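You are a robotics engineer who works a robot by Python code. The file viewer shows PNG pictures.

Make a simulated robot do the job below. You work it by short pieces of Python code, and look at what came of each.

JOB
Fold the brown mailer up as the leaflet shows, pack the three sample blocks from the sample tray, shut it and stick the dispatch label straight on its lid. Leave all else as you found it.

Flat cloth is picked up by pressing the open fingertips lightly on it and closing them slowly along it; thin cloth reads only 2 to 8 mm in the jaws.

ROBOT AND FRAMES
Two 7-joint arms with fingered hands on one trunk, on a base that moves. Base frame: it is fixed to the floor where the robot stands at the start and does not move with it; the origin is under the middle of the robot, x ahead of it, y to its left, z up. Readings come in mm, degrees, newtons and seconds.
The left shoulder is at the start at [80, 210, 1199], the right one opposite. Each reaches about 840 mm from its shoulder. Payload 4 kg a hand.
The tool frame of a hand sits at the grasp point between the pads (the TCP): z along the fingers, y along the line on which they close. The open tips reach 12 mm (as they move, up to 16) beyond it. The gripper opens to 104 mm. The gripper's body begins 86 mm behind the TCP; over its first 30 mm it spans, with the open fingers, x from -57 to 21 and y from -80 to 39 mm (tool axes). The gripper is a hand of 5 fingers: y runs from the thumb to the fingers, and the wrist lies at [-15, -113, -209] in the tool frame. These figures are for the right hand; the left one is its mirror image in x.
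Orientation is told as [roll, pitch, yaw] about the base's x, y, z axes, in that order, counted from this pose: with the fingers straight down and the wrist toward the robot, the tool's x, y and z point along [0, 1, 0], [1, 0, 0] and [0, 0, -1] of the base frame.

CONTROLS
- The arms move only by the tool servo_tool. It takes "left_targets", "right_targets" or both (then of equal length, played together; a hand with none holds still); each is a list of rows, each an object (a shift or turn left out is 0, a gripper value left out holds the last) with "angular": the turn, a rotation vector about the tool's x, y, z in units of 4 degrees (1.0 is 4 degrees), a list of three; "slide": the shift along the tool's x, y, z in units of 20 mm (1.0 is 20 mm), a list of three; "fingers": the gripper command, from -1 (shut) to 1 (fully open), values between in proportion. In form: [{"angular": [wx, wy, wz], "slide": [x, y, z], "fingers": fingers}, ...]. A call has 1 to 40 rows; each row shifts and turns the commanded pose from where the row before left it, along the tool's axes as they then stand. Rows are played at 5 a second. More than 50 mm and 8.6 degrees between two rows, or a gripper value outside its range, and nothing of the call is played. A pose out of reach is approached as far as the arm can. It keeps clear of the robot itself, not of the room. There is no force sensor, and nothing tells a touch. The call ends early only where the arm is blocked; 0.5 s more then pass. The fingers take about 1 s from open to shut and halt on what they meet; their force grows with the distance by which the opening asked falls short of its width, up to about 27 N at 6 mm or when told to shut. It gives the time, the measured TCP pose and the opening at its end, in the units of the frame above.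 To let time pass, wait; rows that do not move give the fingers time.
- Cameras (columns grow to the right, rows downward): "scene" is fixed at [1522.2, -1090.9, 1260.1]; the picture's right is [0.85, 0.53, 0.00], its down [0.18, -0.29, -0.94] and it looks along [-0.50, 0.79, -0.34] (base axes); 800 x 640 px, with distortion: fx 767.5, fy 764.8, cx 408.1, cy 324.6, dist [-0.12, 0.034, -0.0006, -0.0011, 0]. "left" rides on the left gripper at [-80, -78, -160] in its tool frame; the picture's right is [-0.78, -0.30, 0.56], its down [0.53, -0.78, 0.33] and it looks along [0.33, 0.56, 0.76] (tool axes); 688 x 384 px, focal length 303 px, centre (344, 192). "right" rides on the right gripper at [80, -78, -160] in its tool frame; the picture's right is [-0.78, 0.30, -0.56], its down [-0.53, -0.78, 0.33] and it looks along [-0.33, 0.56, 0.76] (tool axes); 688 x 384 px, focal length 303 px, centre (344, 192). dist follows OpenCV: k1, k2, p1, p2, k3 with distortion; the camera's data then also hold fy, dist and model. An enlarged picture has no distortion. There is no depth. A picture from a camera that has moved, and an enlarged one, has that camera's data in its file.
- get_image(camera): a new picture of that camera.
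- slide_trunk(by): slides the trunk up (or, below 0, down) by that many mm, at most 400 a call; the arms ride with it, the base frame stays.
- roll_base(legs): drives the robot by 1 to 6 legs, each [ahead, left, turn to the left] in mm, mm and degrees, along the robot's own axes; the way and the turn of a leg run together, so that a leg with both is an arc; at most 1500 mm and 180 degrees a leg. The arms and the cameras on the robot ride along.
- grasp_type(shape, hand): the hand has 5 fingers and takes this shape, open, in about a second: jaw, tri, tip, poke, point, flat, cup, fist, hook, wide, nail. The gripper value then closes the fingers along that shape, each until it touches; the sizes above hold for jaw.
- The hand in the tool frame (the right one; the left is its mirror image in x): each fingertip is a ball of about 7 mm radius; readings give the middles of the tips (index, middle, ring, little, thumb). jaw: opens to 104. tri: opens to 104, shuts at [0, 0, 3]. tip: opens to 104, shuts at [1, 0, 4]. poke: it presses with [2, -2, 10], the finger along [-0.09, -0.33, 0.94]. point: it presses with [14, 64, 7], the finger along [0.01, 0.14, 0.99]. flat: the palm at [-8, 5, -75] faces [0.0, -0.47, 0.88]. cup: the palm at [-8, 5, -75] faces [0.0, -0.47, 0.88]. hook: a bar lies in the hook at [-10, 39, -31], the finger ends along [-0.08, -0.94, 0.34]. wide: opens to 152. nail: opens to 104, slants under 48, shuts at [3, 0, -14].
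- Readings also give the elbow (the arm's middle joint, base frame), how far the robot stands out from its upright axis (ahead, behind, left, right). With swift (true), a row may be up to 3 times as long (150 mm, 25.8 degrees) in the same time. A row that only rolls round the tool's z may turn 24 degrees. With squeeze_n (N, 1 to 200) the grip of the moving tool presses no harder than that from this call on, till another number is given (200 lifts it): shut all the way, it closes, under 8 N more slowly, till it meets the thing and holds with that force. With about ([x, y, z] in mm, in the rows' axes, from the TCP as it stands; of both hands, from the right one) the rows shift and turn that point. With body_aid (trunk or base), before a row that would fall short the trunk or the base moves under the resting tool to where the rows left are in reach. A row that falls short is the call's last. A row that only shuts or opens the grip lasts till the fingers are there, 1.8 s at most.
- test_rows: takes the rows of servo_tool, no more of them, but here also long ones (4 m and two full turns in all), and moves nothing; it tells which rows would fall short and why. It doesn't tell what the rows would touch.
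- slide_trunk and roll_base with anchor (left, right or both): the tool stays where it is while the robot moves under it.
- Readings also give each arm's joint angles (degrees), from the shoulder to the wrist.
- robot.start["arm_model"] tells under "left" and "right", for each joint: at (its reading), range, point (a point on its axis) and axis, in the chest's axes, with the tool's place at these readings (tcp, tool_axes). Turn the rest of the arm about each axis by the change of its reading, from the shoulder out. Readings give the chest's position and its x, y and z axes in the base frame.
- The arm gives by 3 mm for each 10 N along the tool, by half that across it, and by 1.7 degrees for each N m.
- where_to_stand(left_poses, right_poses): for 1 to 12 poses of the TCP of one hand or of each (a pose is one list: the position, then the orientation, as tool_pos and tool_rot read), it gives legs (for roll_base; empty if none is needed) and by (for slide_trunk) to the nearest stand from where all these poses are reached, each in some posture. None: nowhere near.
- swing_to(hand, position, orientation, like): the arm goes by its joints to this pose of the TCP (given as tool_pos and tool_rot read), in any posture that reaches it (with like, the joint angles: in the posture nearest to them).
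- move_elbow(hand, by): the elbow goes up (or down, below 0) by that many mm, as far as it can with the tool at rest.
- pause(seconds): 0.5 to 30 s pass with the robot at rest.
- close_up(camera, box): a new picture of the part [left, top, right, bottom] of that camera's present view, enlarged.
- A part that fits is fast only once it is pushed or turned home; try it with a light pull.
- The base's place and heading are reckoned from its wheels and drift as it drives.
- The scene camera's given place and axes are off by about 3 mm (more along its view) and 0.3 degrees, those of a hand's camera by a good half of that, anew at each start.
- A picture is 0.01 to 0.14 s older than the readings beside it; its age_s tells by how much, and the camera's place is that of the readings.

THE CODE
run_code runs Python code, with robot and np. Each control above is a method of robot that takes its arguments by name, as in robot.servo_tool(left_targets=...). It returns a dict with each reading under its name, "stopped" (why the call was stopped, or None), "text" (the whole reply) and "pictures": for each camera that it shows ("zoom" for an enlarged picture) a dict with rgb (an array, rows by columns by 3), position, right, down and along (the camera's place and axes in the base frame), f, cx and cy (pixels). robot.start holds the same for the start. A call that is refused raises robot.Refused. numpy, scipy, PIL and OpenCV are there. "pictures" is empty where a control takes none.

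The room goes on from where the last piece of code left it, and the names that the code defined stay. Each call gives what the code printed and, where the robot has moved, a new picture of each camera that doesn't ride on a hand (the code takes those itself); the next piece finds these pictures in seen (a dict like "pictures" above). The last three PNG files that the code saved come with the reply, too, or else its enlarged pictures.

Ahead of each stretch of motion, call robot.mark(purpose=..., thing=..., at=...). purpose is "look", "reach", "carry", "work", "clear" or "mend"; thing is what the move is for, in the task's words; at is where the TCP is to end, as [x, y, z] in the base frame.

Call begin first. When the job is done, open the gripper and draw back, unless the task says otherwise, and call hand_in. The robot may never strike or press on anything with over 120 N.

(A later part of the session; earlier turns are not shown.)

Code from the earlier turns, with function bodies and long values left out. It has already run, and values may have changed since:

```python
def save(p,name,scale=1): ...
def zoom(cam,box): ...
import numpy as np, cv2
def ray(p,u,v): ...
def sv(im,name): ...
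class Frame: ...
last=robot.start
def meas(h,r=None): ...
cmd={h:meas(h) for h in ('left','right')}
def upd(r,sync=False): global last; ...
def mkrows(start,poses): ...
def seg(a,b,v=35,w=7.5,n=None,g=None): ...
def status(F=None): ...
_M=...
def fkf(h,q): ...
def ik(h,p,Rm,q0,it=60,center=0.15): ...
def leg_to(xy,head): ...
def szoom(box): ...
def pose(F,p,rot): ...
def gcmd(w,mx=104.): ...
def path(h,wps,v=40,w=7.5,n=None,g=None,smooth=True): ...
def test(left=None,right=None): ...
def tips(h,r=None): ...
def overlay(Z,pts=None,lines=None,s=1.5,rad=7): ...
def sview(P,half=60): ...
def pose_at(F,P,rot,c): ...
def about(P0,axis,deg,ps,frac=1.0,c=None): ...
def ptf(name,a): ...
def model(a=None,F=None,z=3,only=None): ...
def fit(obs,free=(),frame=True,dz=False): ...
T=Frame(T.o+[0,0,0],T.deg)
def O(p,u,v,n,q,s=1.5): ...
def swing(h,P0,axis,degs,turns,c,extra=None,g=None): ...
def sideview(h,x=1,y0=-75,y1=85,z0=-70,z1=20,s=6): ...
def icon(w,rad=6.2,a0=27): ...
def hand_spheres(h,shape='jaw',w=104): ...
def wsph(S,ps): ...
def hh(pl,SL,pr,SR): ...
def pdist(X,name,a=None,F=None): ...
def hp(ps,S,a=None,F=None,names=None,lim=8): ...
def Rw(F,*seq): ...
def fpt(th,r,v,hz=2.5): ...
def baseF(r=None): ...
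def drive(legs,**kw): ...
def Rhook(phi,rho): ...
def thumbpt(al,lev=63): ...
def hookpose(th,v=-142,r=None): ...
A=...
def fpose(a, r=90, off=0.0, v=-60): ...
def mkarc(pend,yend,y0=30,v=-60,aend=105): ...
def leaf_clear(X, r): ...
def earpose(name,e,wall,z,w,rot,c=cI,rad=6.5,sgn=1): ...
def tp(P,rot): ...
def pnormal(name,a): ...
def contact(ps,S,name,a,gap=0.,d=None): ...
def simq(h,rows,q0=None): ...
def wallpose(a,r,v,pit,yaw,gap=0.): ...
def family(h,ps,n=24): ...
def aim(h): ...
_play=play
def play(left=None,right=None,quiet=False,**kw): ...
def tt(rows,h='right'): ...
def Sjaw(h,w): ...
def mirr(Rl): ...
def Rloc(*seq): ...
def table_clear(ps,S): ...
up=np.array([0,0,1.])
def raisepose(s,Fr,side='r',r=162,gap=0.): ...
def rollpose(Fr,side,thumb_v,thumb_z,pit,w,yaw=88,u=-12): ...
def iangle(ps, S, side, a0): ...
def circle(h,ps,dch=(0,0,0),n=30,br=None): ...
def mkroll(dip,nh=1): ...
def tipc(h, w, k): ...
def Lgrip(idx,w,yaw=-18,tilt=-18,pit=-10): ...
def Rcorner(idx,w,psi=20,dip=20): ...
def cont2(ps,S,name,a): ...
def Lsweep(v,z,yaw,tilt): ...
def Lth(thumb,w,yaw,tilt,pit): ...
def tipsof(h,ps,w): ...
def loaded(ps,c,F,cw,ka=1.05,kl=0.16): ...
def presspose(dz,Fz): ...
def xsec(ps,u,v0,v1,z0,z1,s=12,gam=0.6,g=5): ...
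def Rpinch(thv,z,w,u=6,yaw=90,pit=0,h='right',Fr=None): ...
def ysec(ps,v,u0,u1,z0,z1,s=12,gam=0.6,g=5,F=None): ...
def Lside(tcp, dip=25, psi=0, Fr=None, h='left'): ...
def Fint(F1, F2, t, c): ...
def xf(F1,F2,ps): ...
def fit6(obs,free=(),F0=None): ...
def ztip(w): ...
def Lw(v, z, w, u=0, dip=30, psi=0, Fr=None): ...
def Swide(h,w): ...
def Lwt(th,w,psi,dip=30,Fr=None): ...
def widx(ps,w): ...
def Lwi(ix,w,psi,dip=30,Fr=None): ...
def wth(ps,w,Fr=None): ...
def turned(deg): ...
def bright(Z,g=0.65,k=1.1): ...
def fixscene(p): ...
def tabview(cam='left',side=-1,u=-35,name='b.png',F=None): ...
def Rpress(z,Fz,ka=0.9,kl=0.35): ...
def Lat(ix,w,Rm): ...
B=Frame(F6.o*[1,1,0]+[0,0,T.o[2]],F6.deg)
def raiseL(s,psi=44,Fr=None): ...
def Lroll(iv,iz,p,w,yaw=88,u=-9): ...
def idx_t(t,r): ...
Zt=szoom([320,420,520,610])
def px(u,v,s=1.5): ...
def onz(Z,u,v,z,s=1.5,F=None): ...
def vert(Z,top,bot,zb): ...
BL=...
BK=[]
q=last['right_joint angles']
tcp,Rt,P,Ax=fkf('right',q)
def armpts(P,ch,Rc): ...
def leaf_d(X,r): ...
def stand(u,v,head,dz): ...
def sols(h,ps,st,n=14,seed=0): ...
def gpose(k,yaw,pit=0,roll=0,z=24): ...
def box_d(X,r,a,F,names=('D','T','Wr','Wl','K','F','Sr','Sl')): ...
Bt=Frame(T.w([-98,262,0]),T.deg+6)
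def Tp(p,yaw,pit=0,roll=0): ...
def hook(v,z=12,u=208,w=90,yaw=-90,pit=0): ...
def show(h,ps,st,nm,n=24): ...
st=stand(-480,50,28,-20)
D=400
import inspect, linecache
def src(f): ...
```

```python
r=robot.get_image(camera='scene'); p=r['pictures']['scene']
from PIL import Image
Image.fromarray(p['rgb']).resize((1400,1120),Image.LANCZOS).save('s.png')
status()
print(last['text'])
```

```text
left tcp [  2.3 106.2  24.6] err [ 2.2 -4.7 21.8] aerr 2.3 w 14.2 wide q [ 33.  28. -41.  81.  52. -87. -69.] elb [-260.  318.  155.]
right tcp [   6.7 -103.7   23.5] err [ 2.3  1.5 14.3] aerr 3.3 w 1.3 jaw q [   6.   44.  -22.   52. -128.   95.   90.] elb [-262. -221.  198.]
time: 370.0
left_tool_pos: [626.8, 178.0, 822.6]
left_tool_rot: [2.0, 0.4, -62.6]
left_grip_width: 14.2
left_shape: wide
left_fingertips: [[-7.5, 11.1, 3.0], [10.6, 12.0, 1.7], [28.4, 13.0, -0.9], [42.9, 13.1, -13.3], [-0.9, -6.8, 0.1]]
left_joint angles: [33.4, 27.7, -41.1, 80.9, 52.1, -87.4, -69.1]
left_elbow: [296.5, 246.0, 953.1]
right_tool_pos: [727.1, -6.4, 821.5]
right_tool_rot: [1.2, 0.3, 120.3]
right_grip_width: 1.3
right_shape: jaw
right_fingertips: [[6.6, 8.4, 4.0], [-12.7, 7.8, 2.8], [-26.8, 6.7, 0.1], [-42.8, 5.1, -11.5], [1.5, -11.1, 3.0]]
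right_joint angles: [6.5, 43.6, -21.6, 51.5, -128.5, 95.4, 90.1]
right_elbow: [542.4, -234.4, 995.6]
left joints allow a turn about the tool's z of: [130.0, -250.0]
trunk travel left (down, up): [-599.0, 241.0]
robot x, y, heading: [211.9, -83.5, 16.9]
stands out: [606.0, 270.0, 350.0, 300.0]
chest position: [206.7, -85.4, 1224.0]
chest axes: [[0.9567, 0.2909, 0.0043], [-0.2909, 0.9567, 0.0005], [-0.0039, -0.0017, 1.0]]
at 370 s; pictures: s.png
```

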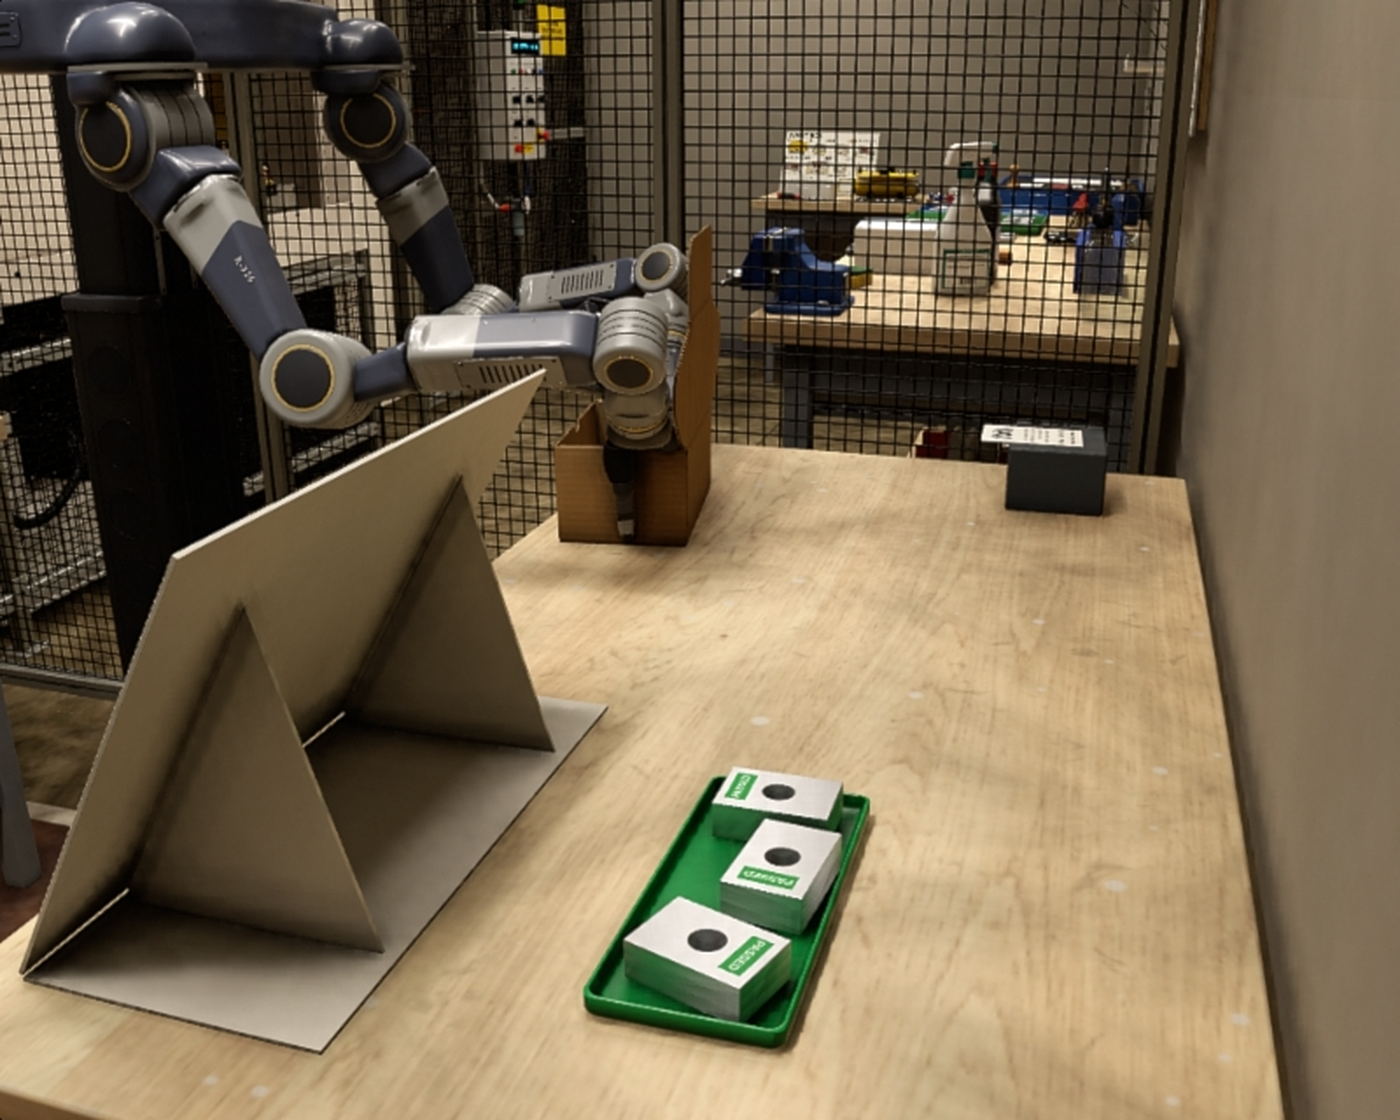

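```python
mL=meas('left'); mR=meas('right')
uL=(mL[0]+up*1.5,mL[1]); uR=(mR[0]+up*1.5,mR[1])
Breal=Frame(B.w([3,-2,0]),B.deg)
print(T.l(Bt.o),Bt.deg-T.deg)
def carry(ps):
    rows=[(ps[0],ps[1],None)]
    n=8
    for k in range(1,n+1):
        s=k/n; t=s*s*(3-2*s)*0.5+s*0.5
        Fq=Fint(Breal,Bt,t,[0,0,0]); p,Rm=xf(Breal,Fq,ps)
        lift=6*min(1,3*np.sin(np.pi*s)) if k<n else -1.0
        rows.append((p+up*lift,Rm,None))
    return rows
cL=carry(uL); cR=carry(uR)
print(tt(cL,'left')); print(tt(cR,'right'))
test(cL,cR)
for h,rows in (('left',cL),('right',cR)):
    o=simq(h,rows); print(h,[x[0].round() for x in o][-1],max(x[1] for x in o), T.l(o[-1][2][3]).round())
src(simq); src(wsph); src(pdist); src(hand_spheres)
```

```text
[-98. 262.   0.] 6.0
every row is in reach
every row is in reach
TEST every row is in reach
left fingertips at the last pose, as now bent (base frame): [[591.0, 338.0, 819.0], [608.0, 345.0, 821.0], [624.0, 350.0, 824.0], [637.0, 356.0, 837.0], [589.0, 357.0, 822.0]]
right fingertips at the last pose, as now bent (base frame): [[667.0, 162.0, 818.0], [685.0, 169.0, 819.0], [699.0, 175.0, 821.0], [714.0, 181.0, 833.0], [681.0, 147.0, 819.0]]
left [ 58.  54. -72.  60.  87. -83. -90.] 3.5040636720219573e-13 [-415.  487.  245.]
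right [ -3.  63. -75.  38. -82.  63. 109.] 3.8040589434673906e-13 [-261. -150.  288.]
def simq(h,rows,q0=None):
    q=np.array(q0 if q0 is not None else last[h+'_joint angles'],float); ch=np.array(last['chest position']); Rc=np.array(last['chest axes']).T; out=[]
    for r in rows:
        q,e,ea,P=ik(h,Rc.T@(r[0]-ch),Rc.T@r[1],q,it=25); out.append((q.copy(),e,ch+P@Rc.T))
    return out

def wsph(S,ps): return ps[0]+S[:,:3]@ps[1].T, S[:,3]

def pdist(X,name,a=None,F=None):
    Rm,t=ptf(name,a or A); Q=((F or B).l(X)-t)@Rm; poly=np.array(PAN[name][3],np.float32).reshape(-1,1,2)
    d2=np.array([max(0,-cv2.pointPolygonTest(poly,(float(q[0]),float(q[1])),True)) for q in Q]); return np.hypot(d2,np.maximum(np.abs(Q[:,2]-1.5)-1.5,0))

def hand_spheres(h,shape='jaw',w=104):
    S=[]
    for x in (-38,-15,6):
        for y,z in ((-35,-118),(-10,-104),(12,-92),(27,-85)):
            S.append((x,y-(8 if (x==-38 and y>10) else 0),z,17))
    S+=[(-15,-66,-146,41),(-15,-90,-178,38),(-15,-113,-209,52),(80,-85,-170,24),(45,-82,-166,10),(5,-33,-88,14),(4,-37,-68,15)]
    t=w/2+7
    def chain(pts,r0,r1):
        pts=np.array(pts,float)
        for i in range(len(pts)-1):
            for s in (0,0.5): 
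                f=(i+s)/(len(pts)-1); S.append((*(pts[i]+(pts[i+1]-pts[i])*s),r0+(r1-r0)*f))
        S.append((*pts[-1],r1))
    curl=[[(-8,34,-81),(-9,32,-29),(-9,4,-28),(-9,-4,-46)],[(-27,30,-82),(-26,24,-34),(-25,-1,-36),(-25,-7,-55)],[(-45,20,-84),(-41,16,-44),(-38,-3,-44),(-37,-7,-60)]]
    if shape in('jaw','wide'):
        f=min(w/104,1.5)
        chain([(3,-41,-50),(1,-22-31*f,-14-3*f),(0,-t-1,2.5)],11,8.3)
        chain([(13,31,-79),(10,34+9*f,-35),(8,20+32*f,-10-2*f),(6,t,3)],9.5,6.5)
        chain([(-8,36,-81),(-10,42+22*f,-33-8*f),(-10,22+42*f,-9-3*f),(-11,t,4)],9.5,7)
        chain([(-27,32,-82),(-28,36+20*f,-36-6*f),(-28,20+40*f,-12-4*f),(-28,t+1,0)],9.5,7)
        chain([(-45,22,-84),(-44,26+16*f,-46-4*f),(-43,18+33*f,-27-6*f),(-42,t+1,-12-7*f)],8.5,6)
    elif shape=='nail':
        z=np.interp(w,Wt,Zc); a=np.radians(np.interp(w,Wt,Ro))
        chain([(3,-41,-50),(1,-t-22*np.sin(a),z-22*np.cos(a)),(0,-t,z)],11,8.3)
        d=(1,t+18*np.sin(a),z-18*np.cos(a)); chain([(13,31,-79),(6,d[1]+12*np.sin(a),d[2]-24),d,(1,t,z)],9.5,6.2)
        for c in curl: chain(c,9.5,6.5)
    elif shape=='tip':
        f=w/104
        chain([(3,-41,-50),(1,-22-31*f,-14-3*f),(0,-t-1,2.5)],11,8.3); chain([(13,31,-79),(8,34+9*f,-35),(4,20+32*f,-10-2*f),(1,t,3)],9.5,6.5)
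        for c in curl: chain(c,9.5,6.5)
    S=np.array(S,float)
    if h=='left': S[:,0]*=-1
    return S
at 370 s; pictures: scene
```

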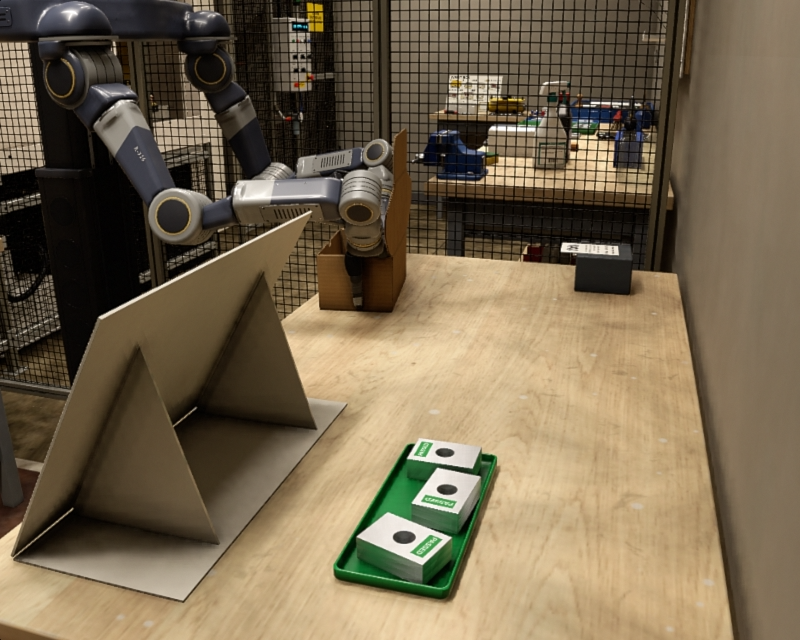

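```python
robot.mark(purpose='carry',thing='brown mailer',at=[float(x) for x in cR[-1][0]])
play(cL,cR,quiet=True)
B0_old=B
B=Frame(Bt.o.copy(),Bt.deg)
status()
pl=robot.get_image(camera='left')['pictures']['left']; pr=robot.get_image(camera='right')['pictures']['right']
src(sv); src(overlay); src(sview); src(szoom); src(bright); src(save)
```

```text
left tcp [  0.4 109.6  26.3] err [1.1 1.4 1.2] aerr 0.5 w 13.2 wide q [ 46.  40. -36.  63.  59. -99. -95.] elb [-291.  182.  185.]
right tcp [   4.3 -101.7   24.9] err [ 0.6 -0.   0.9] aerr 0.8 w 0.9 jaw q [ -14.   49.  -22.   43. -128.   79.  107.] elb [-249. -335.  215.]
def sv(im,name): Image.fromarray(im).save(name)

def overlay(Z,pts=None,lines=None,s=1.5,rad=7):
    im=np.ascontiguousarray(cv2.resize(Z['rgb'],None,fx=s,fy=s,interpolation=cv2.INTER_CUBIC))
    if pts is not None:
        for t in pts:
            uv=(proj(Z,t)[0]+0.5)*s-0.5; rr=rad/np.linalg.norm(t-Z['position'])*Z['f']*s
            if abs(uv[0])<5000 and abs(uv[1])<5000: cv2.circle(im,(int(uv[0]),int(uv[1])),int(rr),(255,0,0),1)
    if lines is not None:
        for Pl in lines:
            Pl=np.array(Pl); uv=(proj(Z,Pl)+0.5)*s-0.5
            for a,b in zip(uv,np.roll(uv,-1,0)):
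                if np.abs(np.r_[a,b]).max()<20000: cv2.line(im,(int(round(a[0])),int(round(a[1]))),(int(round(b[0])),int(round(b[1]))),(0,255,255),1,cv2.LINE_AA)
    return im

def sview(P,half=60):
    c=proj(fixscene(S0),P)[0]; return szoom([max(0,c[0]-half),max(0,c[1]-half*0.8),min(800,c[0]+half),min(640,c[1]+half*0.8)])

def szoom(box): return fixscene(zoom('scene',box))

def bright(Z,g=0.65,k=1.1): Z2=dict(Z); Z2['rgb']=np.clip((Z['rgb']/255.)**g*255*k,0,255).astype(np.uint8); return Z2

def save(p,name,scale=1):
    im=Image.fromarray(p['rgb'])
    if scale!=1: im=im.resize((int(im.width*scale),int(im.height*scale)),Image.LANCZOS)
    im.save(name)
at 372 s; pictures: scene
```

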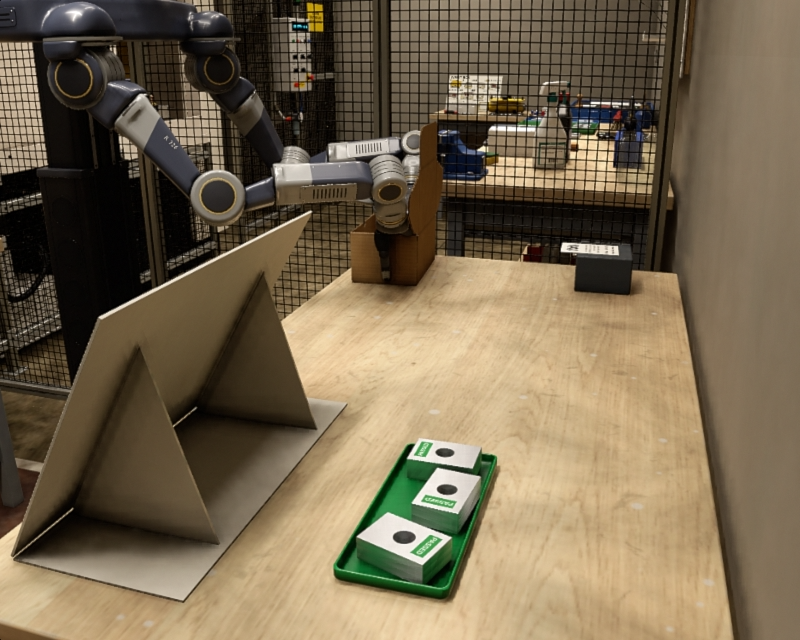

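```python
Z=sview(B.w([0,0,150]),150)
sv(overlay(Z,lines=model(only=['F','K','Sr','Sl','D','T','Wr','Wl']),s=1.5),'a.png')
sv(np.vstack([overlay(bright(pl),lines=model(only=['F','K','Sr','Sl','D','base']),s=1.5),overlay(bright(pr),lines=model(only=['F','K','Sr','Sl','D','base']),s=1.5)]),'b.png')
print(Z['rgb'].shape)
```

```text
(640, 800, 3)
at 372 s; pictures: a.png, b.png
```

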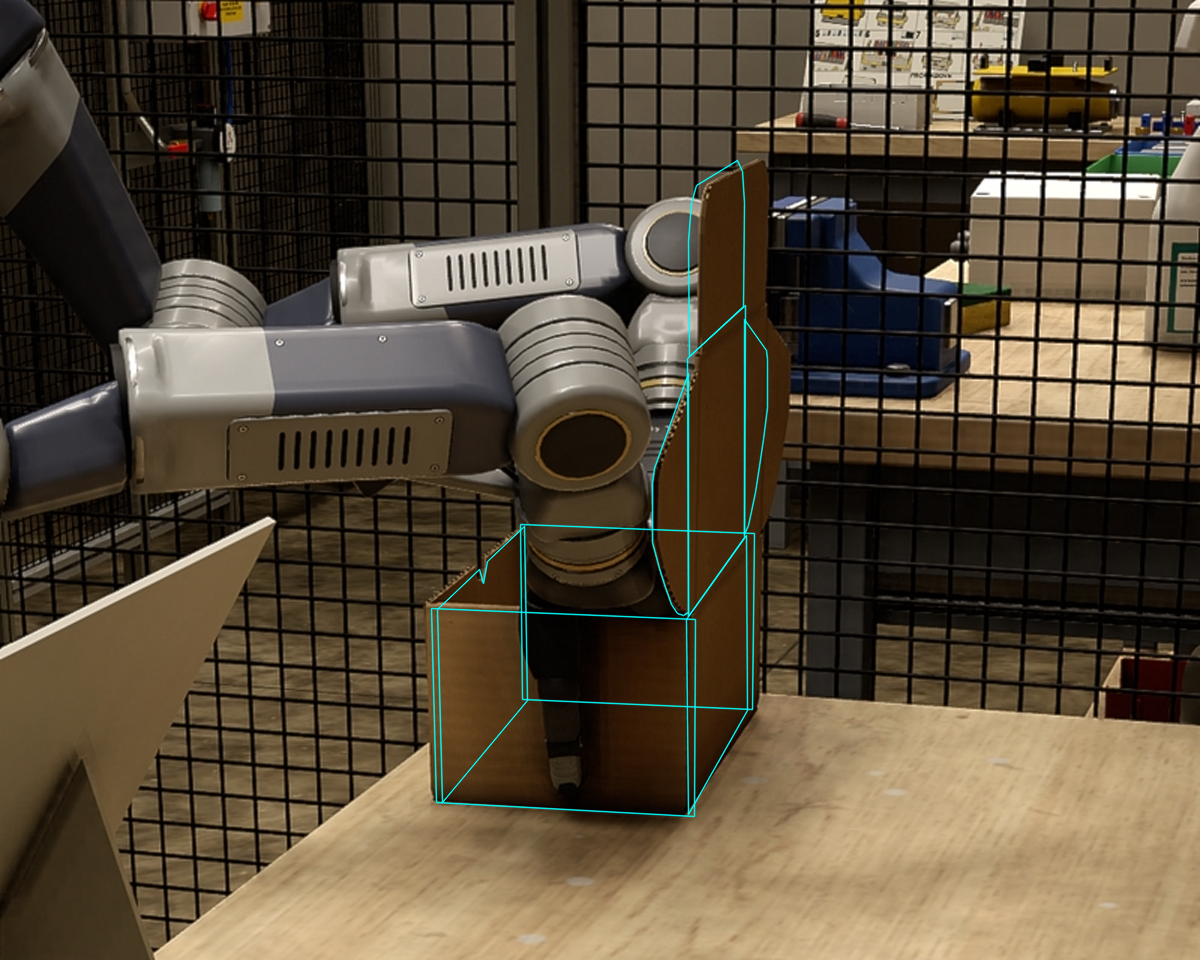

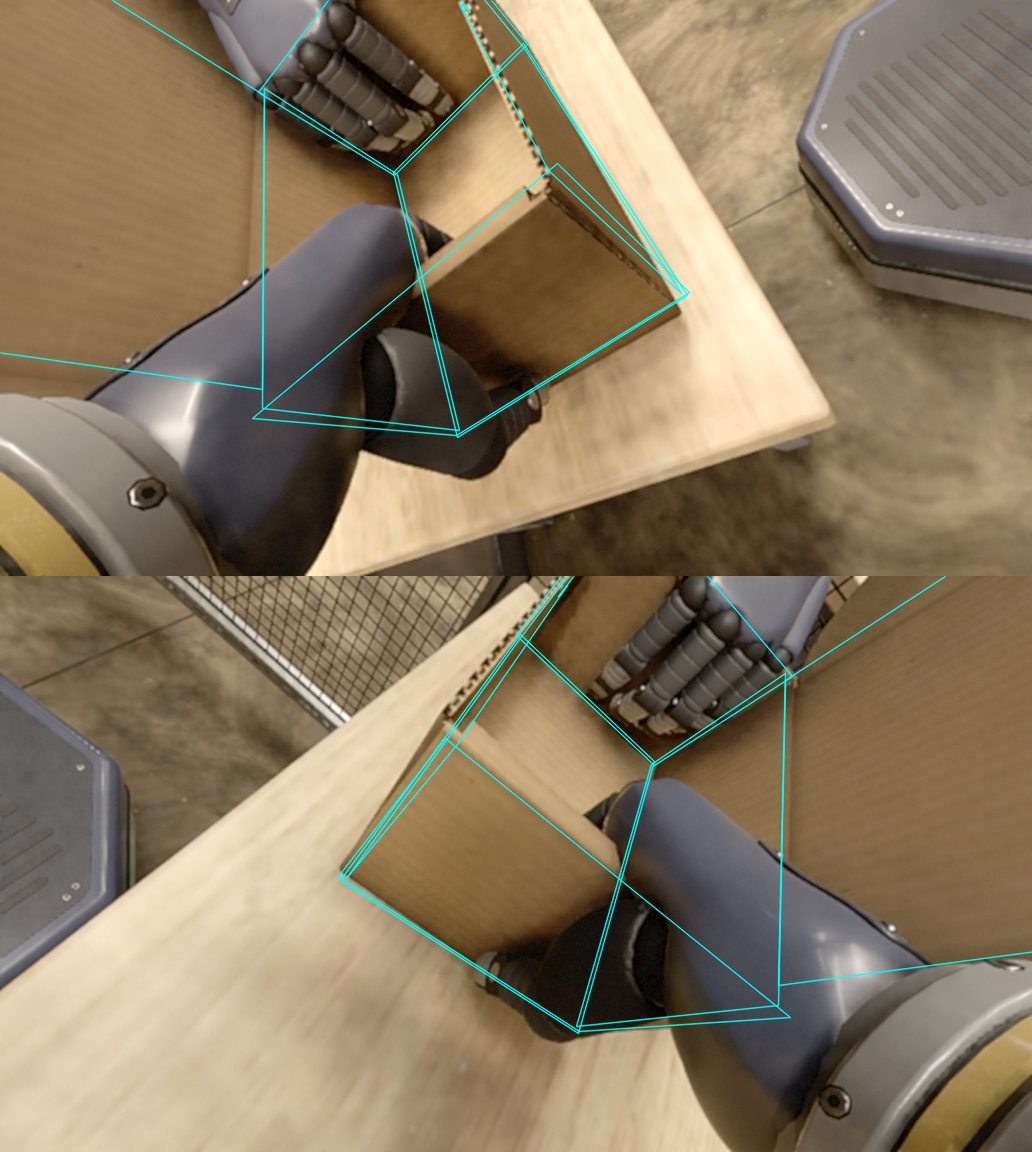

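```python
Bu,Bv=B.R[:,0],B.R[:,1]
def clr(h,ps,w,shape='jaw',names=('D','T','Wr','Wl','K','F','Sr','Sl'),a=None,F=None):
    X,r_=wsph(hand_spheres(h,shape,w),ps); d={n:round(float((pdist(X,n,a,F)-r_).min())) for n in names}; return d
cl,cr=cmd['left'],cmd['right']
Lw_=[(cl[0]+up*35-Bu*5,cl[1]),(cl[0]+up*105-Bu*16,cl[1]),Tp([-185,372,185],-62),Tp([-255,366,215],-35)]
Rw_=[(cr[0]+up*35-Bu*7,cr[1]),(cr[0]+up*105-Bu*18,cr[1]),Tp([-135,120,185],90),Tp([-215,-10,205],70)]
rl=[(cl[0],cl[1],gcmd(34,152))]+path('left',Lw_,v=36)
rr=[(cr[0],cr[1],gcmd(28))]+path('right',Rw_,v=36)
print(len(rl),len(rr)); print(tt(rl,'left'),tt(rr,'right'))
for x in rl: print('L',B.l(x[0]).round(),clr('left',x,34,'wide',('D','Wl','K','F','Sl')))
for x in rr: print('R',B.l(x[0]).round(),clr('right',x,28,'jaw',('D','Wr','K','F','Sr')))
print(_M['right']['rng'])
```

```text
11 11
every row is in reach every row is in reach
L [ -1. 108.  25.] {'D': 12, 'Wl': 12, 'K': 13, 'F': 39, 'Sl': -4}
L [ -6. 108.  59.] {'D': 17, 'Wl': 17, 'K': 19, 'F': 39, 'Sl': 15}
L [-11. 108.  93.] {'D': 22, 'Wl': 22, 'K': 27, 'F': 38, 'Sl': 15}
L [-16. 108. 126.] {'D': 27, 'Wl': 27, 'K': 48, 'F': 41, 'Sl': 21}
L [-33. 111. 146.] {'D': 42, 'Wl': 42, 'K': 72, 'F': 41, 'Sl': 34}
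L [-52. 114. 164.] {'D': 58, 'Wl': 58, 'K': 95, 'F': 51, 'Sl': 49}
L [-71. 118. 181.] {'D': 75, 'Wl': 74, 'K': 119, 'F': 67, 'Sl': 65}
L [-90. 119. 191.] {'D': 93, 'Wl': 93, 'K': 139, 'F': 76, 'Sl': 75}
L [-108.  119.  199.] {'D': 112, 'Wl': 112, 'K': 158, 'F': 85, 'Sl': 84}
L [-127.  119.  207.] {'D': 132, 'Wl': 132, 'K': 178, 'F': 97, 'Sl': 96}
L [-145.  120.  215.] {'D': 151, 'Wl': 152, 'K': 198, 'F': 112, 'Sl': 110}
R [   4. -102.   24.] {'D': 3, 'Wr': -4, 'K': 5, 'F': 47, 'Sr': -2}
R [  -3. -102.   57.] {'D': 10, 'Wr': 3, 'K': 16, 'F': 42, 'Sr': 6}
R [  -8. -102.   90.] {'D': 15, 'Wr': 11, 'K': 24, 'F': 40, 'Sr': 6}
R [ -13. -102.  124.] {'D': 20, 'Wr': 19, 'K': 42, 'F': 41, 'Sr': 13}
R [ -28. -115.  150.] {'D': 35, 'Wr': 35, 'K': 71, 'F': 46, 'Sr': 35}
R [ -45. -131.  174.] {'D': 54, 'Wr': 53, 'K': 98, 'F': 63, 'Sr': 58}
R [ -63. -152.  188.] {'D': 77, 'Wr': 72, 'K': 124, 'F': 78, 'Sr': 75}
R [ -84. -179.  192.] {'D': 108, 'Wr': 92, 'K': 149, 'F': 94, 'Sr': 90}
R [-104. -205.  196.] {'D': 141, 'Wr': 114, 'K': 178, 'F': 116, 'Sr': 112}
R [-124. -232.  201.] {'D': 172, 'Wr': 138, 'K': 208, 'F': 142, 'Sr': 138}
R [-145. -258.  205.] {'D': 205, 'Wr': 166, 'K': 239, 'F': 169, 'Sr': 165}
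[[-107.  107.]
 [ -66.  124.]
 [-147.  147.]
 [   2.  147.]
 [-164.  164.]
 [-115.  115.]
 [-172.  172.]]
at 372 s; pictures: scene
```

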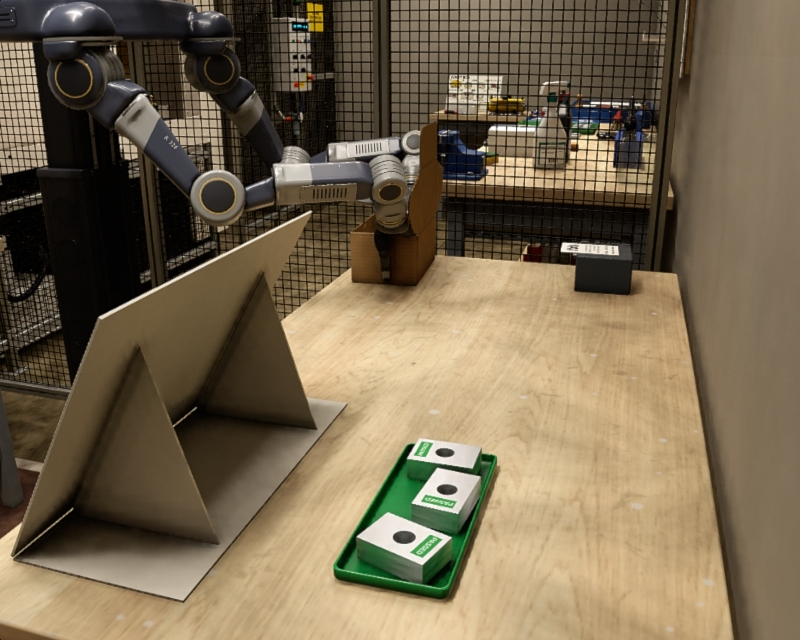

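```python
robot.mark(purpose='clear',thing='brown mailer',at=[float(x) for x in rr[5][0]])
play(rl[:6],rr[:6])
pl=robot.get_image(camera='left')['pictures']['left']; pr=robot.get_image(camera='right')['pictures']['right']
sv(np.vstack([overlay(bright(pl,0.8,1),lines=model(only=['F','K','Sr','Sl','D','base','Wl','Wr']),s=1.5),overlay(bright(pr,0.8,1),lines=model(only=['F','K','Sr','Sl','D','base','Wl','Wr']),s=1.5)]),'b.png')
```

```text
left tcp [-50.8 117.8 161.5] err [ 1.5  3.3 -2.1] aerr 0.2 w 34.3 wide q [  64.   46.  -47.   91.   75. -106.  -62.] elb [-319.  239.  208.]
right tcp [ -49.3 -130.4  172.6] err [-4.7  0.2 -1.8] aerr 0.3 w 29.5 jaw q [  -8.   46.  -22.   80. -130.  100.  133.] elb [-259. -366.  205.]
at 375 s; pictures: scene, b.png
```

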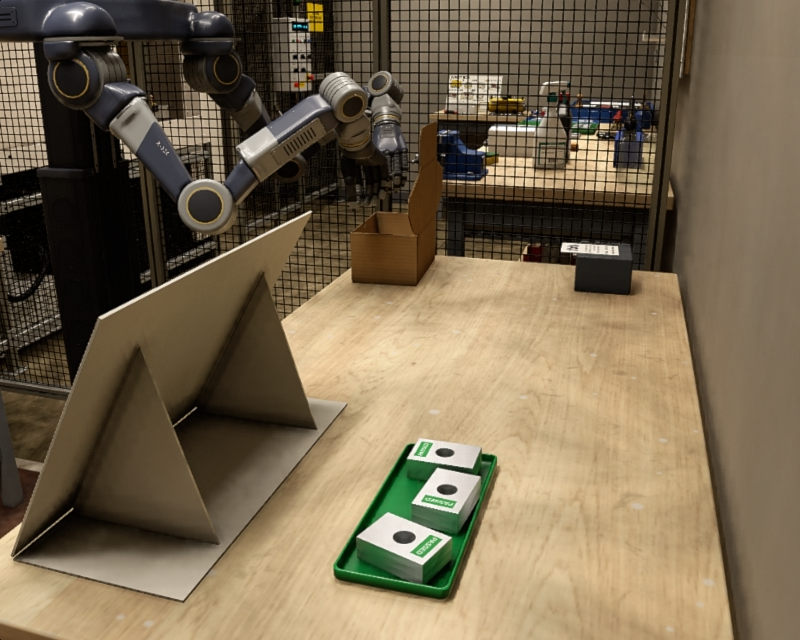

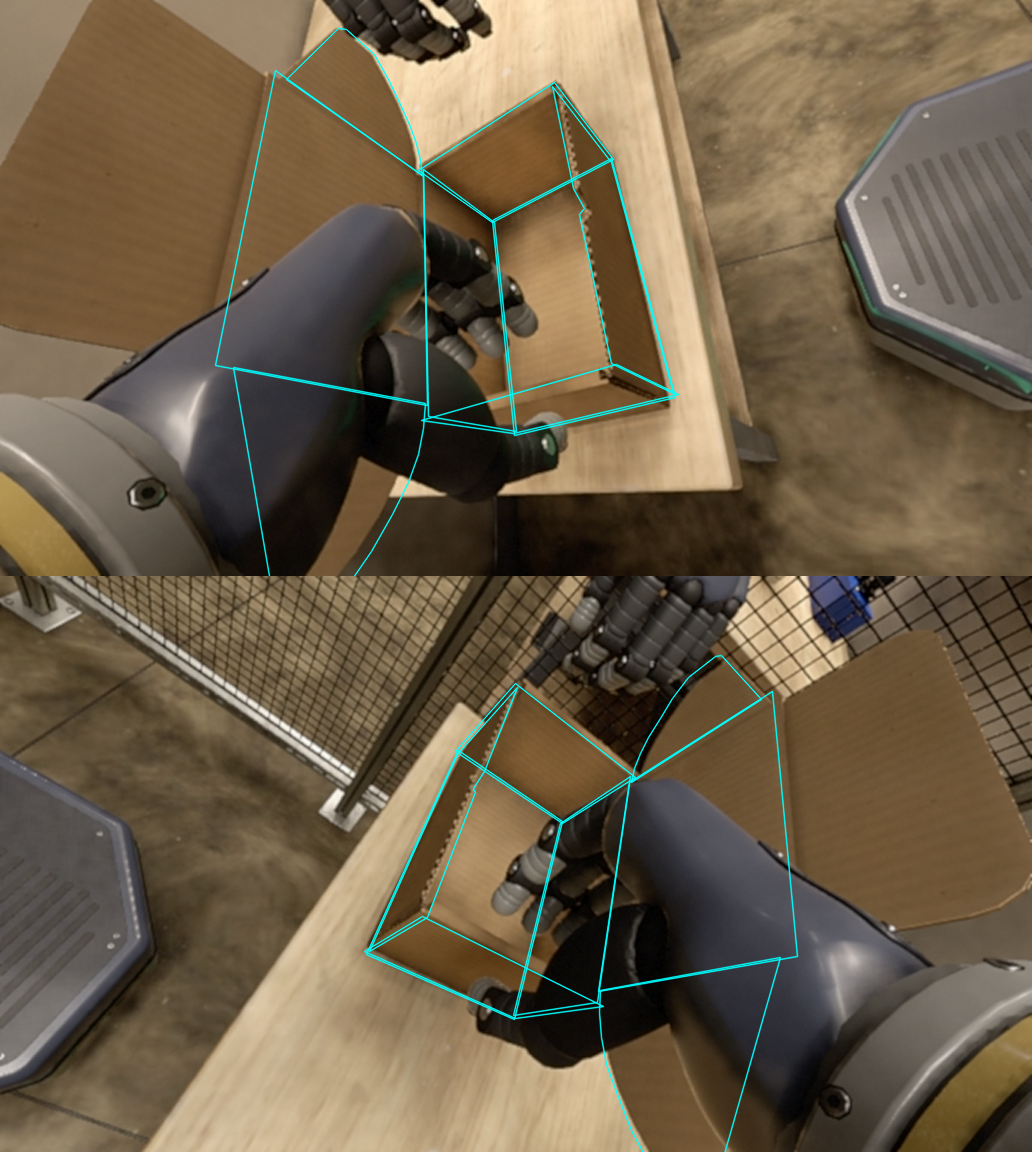

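```python
ZL=zoom('left',[250,30,490,310]); ZR=zoom('right',[215,50,455,320]); ZS1=sview(B.w([0,0,160]),105)
print(ZL['rgb'].shape,ZR['rgb'].shape)
sv(overlay(bright(ZL,0.75,1),s=2.5),'a.png'); sv(overlay(bright(ZR,0.75,1),s=2.5),'b.png'); sv(overlay(bright(ZS1,0.75,1),s=1.5),'c.png')
```

```text
(384, 688, 3) (384, 688, 3)
at 375 s; pictures: a.png, b.png, c.png
```

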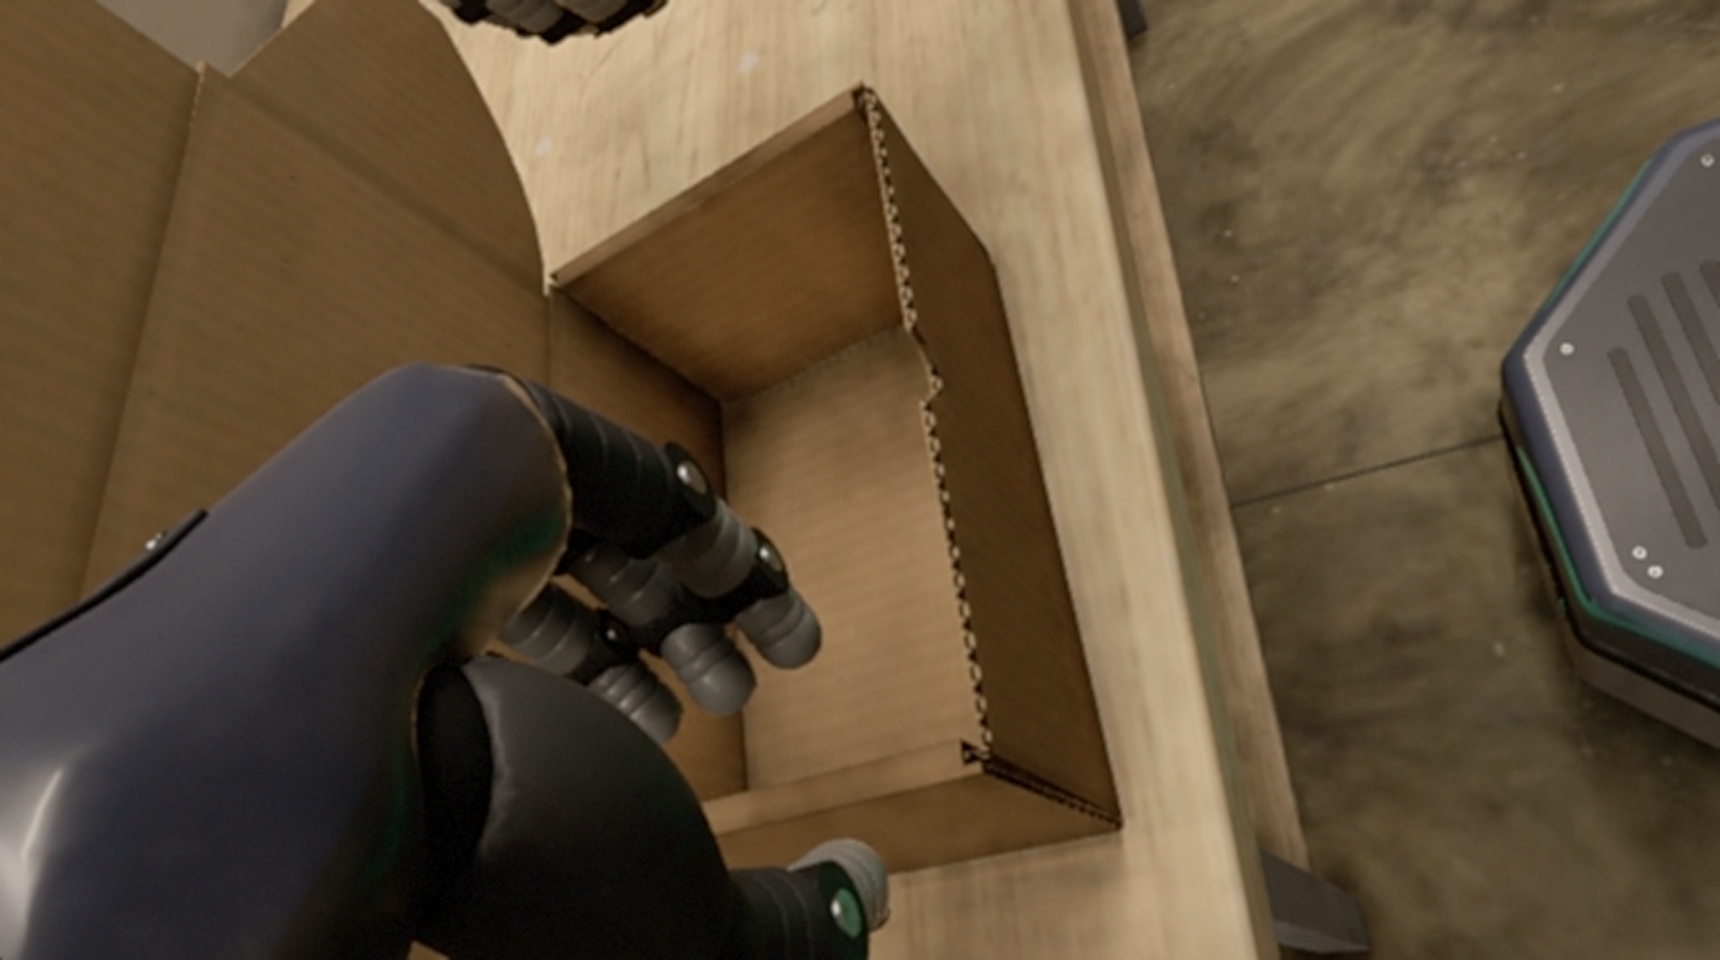

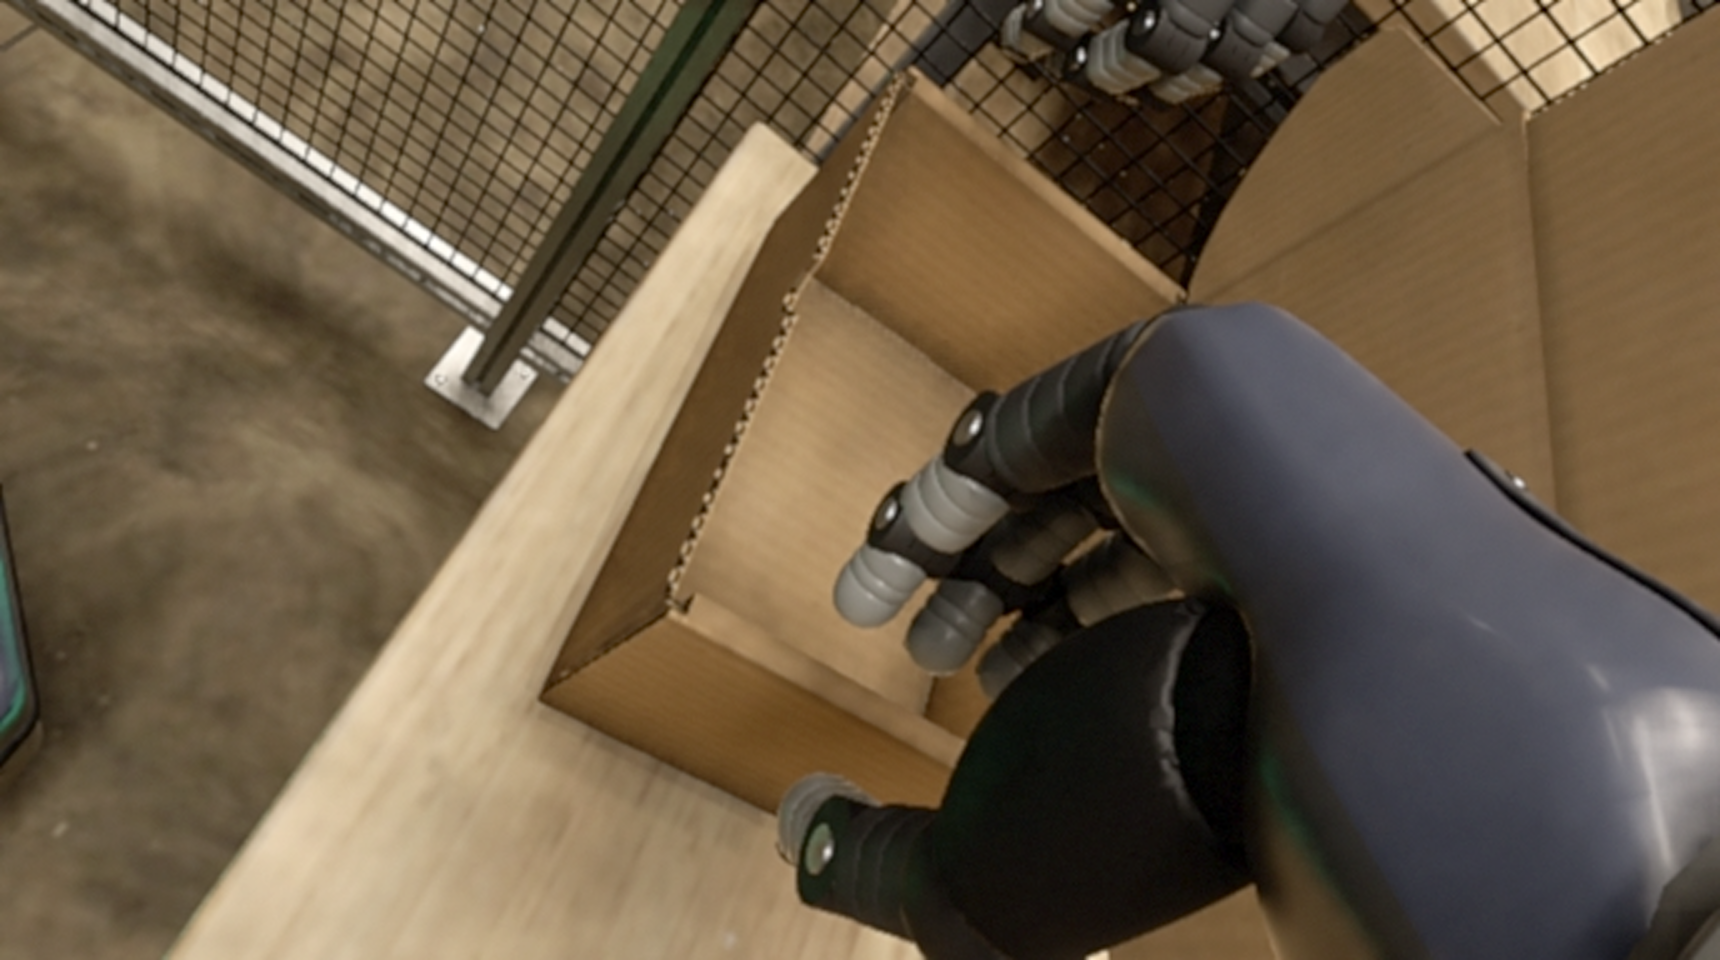

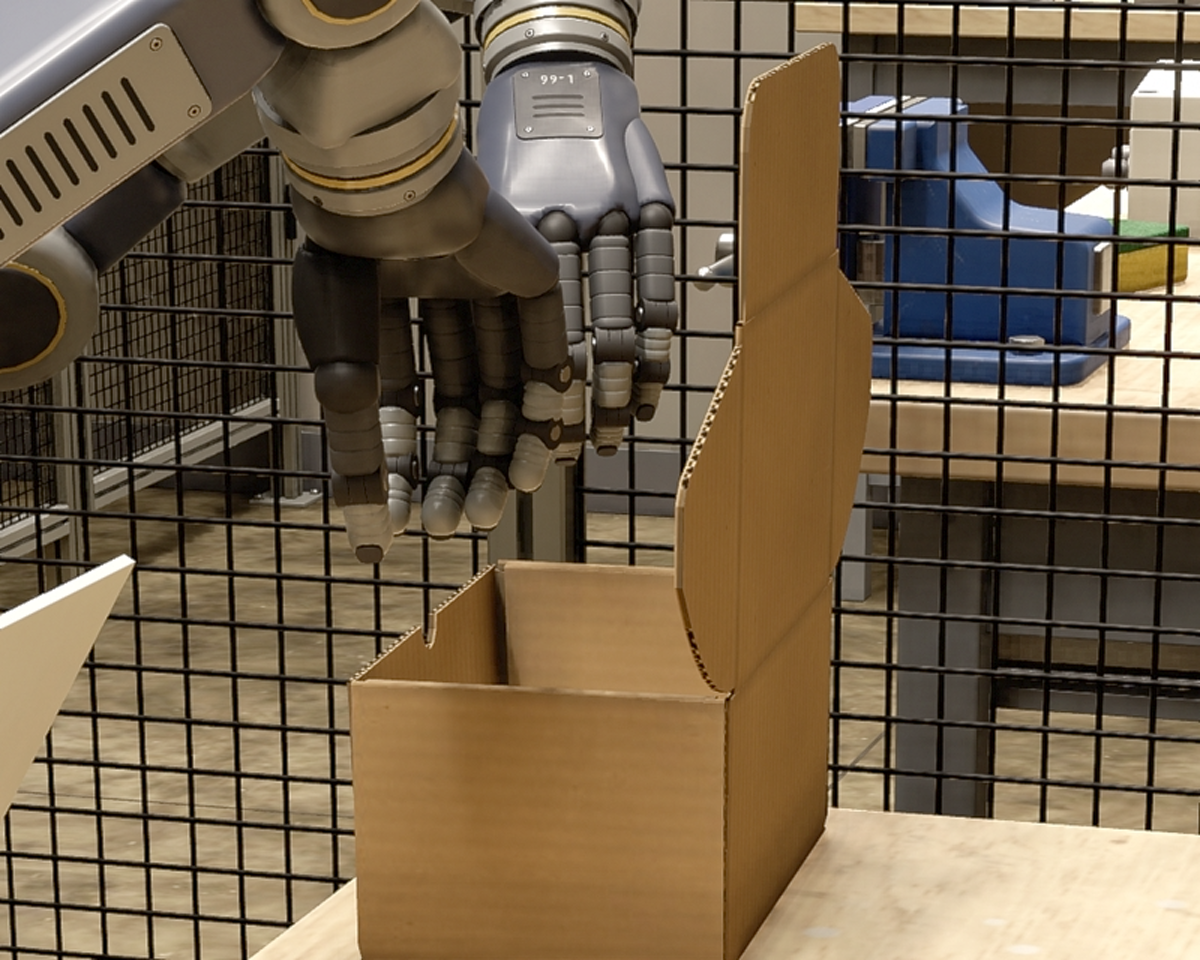

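```python
s=2.5
obs=[O(ZL,1121,826,'base',(-68.5,108.5,0),s),O(ZL,995,262,'base',(-68.5,-108.5,0),s),O(ZL,988,758,'F',(-170,104.5,1.5),s),O(ZL,866,90,'F',(-170,-104.5,1.5),s),
O(ZL,721,403,'base',(65.5,-100,3),s),O(ZL,202,66,'D',(300,-97,3),s),O(ZL,936,385,'F',(-160,0,1.5),s),
O(ZR,541,700,'base',(-68.5,-108.5,0),s),O(ZR,674,603,'F',(-170,-104.5,1.5),s),O(ZR,900,72,'F',(-170,104.5,1.5),s),O(ZR,1527,115,'D',(300,97,3),s),
O(ZS1,741,323,'D',(300,-97,0),1.5),O(ZS1,838,252,'D',(300,97,0),1.5),O(ZS1,730,694,'K',(170,-104.5,0),1.5)]
F_,a_=fit(obs,free=('F','K','D'))
B=F_; A.update(a_); Bu,Bv=B.R[:,0],B.R[:,1]
# base outline from the left picture: top corners
for uv in [(1506,368),(1612,612),(1668,140)]:
    o,d=ray(ZL,(uv[0]+.5)/2.5-.5,(uv[1]+.5)/2.5-.5)
    print([baseF().l(o+d*(z-o[2])/d[2]).round() for z in (150,220,290)])
```

```text
fit [-95.  264.8   0. ] turn 4.08 {'F': np.float64(87.9), 'K': np.float64(90.9), 'D': np.float64(-2.2)} res [1.4 2.4 2.  2.1 4.4 2.7 0.6 2.9 1.7 2.6 1.8 1.8 1.  2.7]
[array([ 237., -139.,  150.]), array([ 244., -103.,  220.]), array([251., -68., 290.])]
[array([227.,  84., 150.]), array([235., 104., 220.]), array([243., 123., 290.])]
[array([  80., -302.,  150.]), array([  99., -255.,  220.]), array([ 117., -207.,  290.])]
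at 375 s; pictures: none, as the robot has not moved
```

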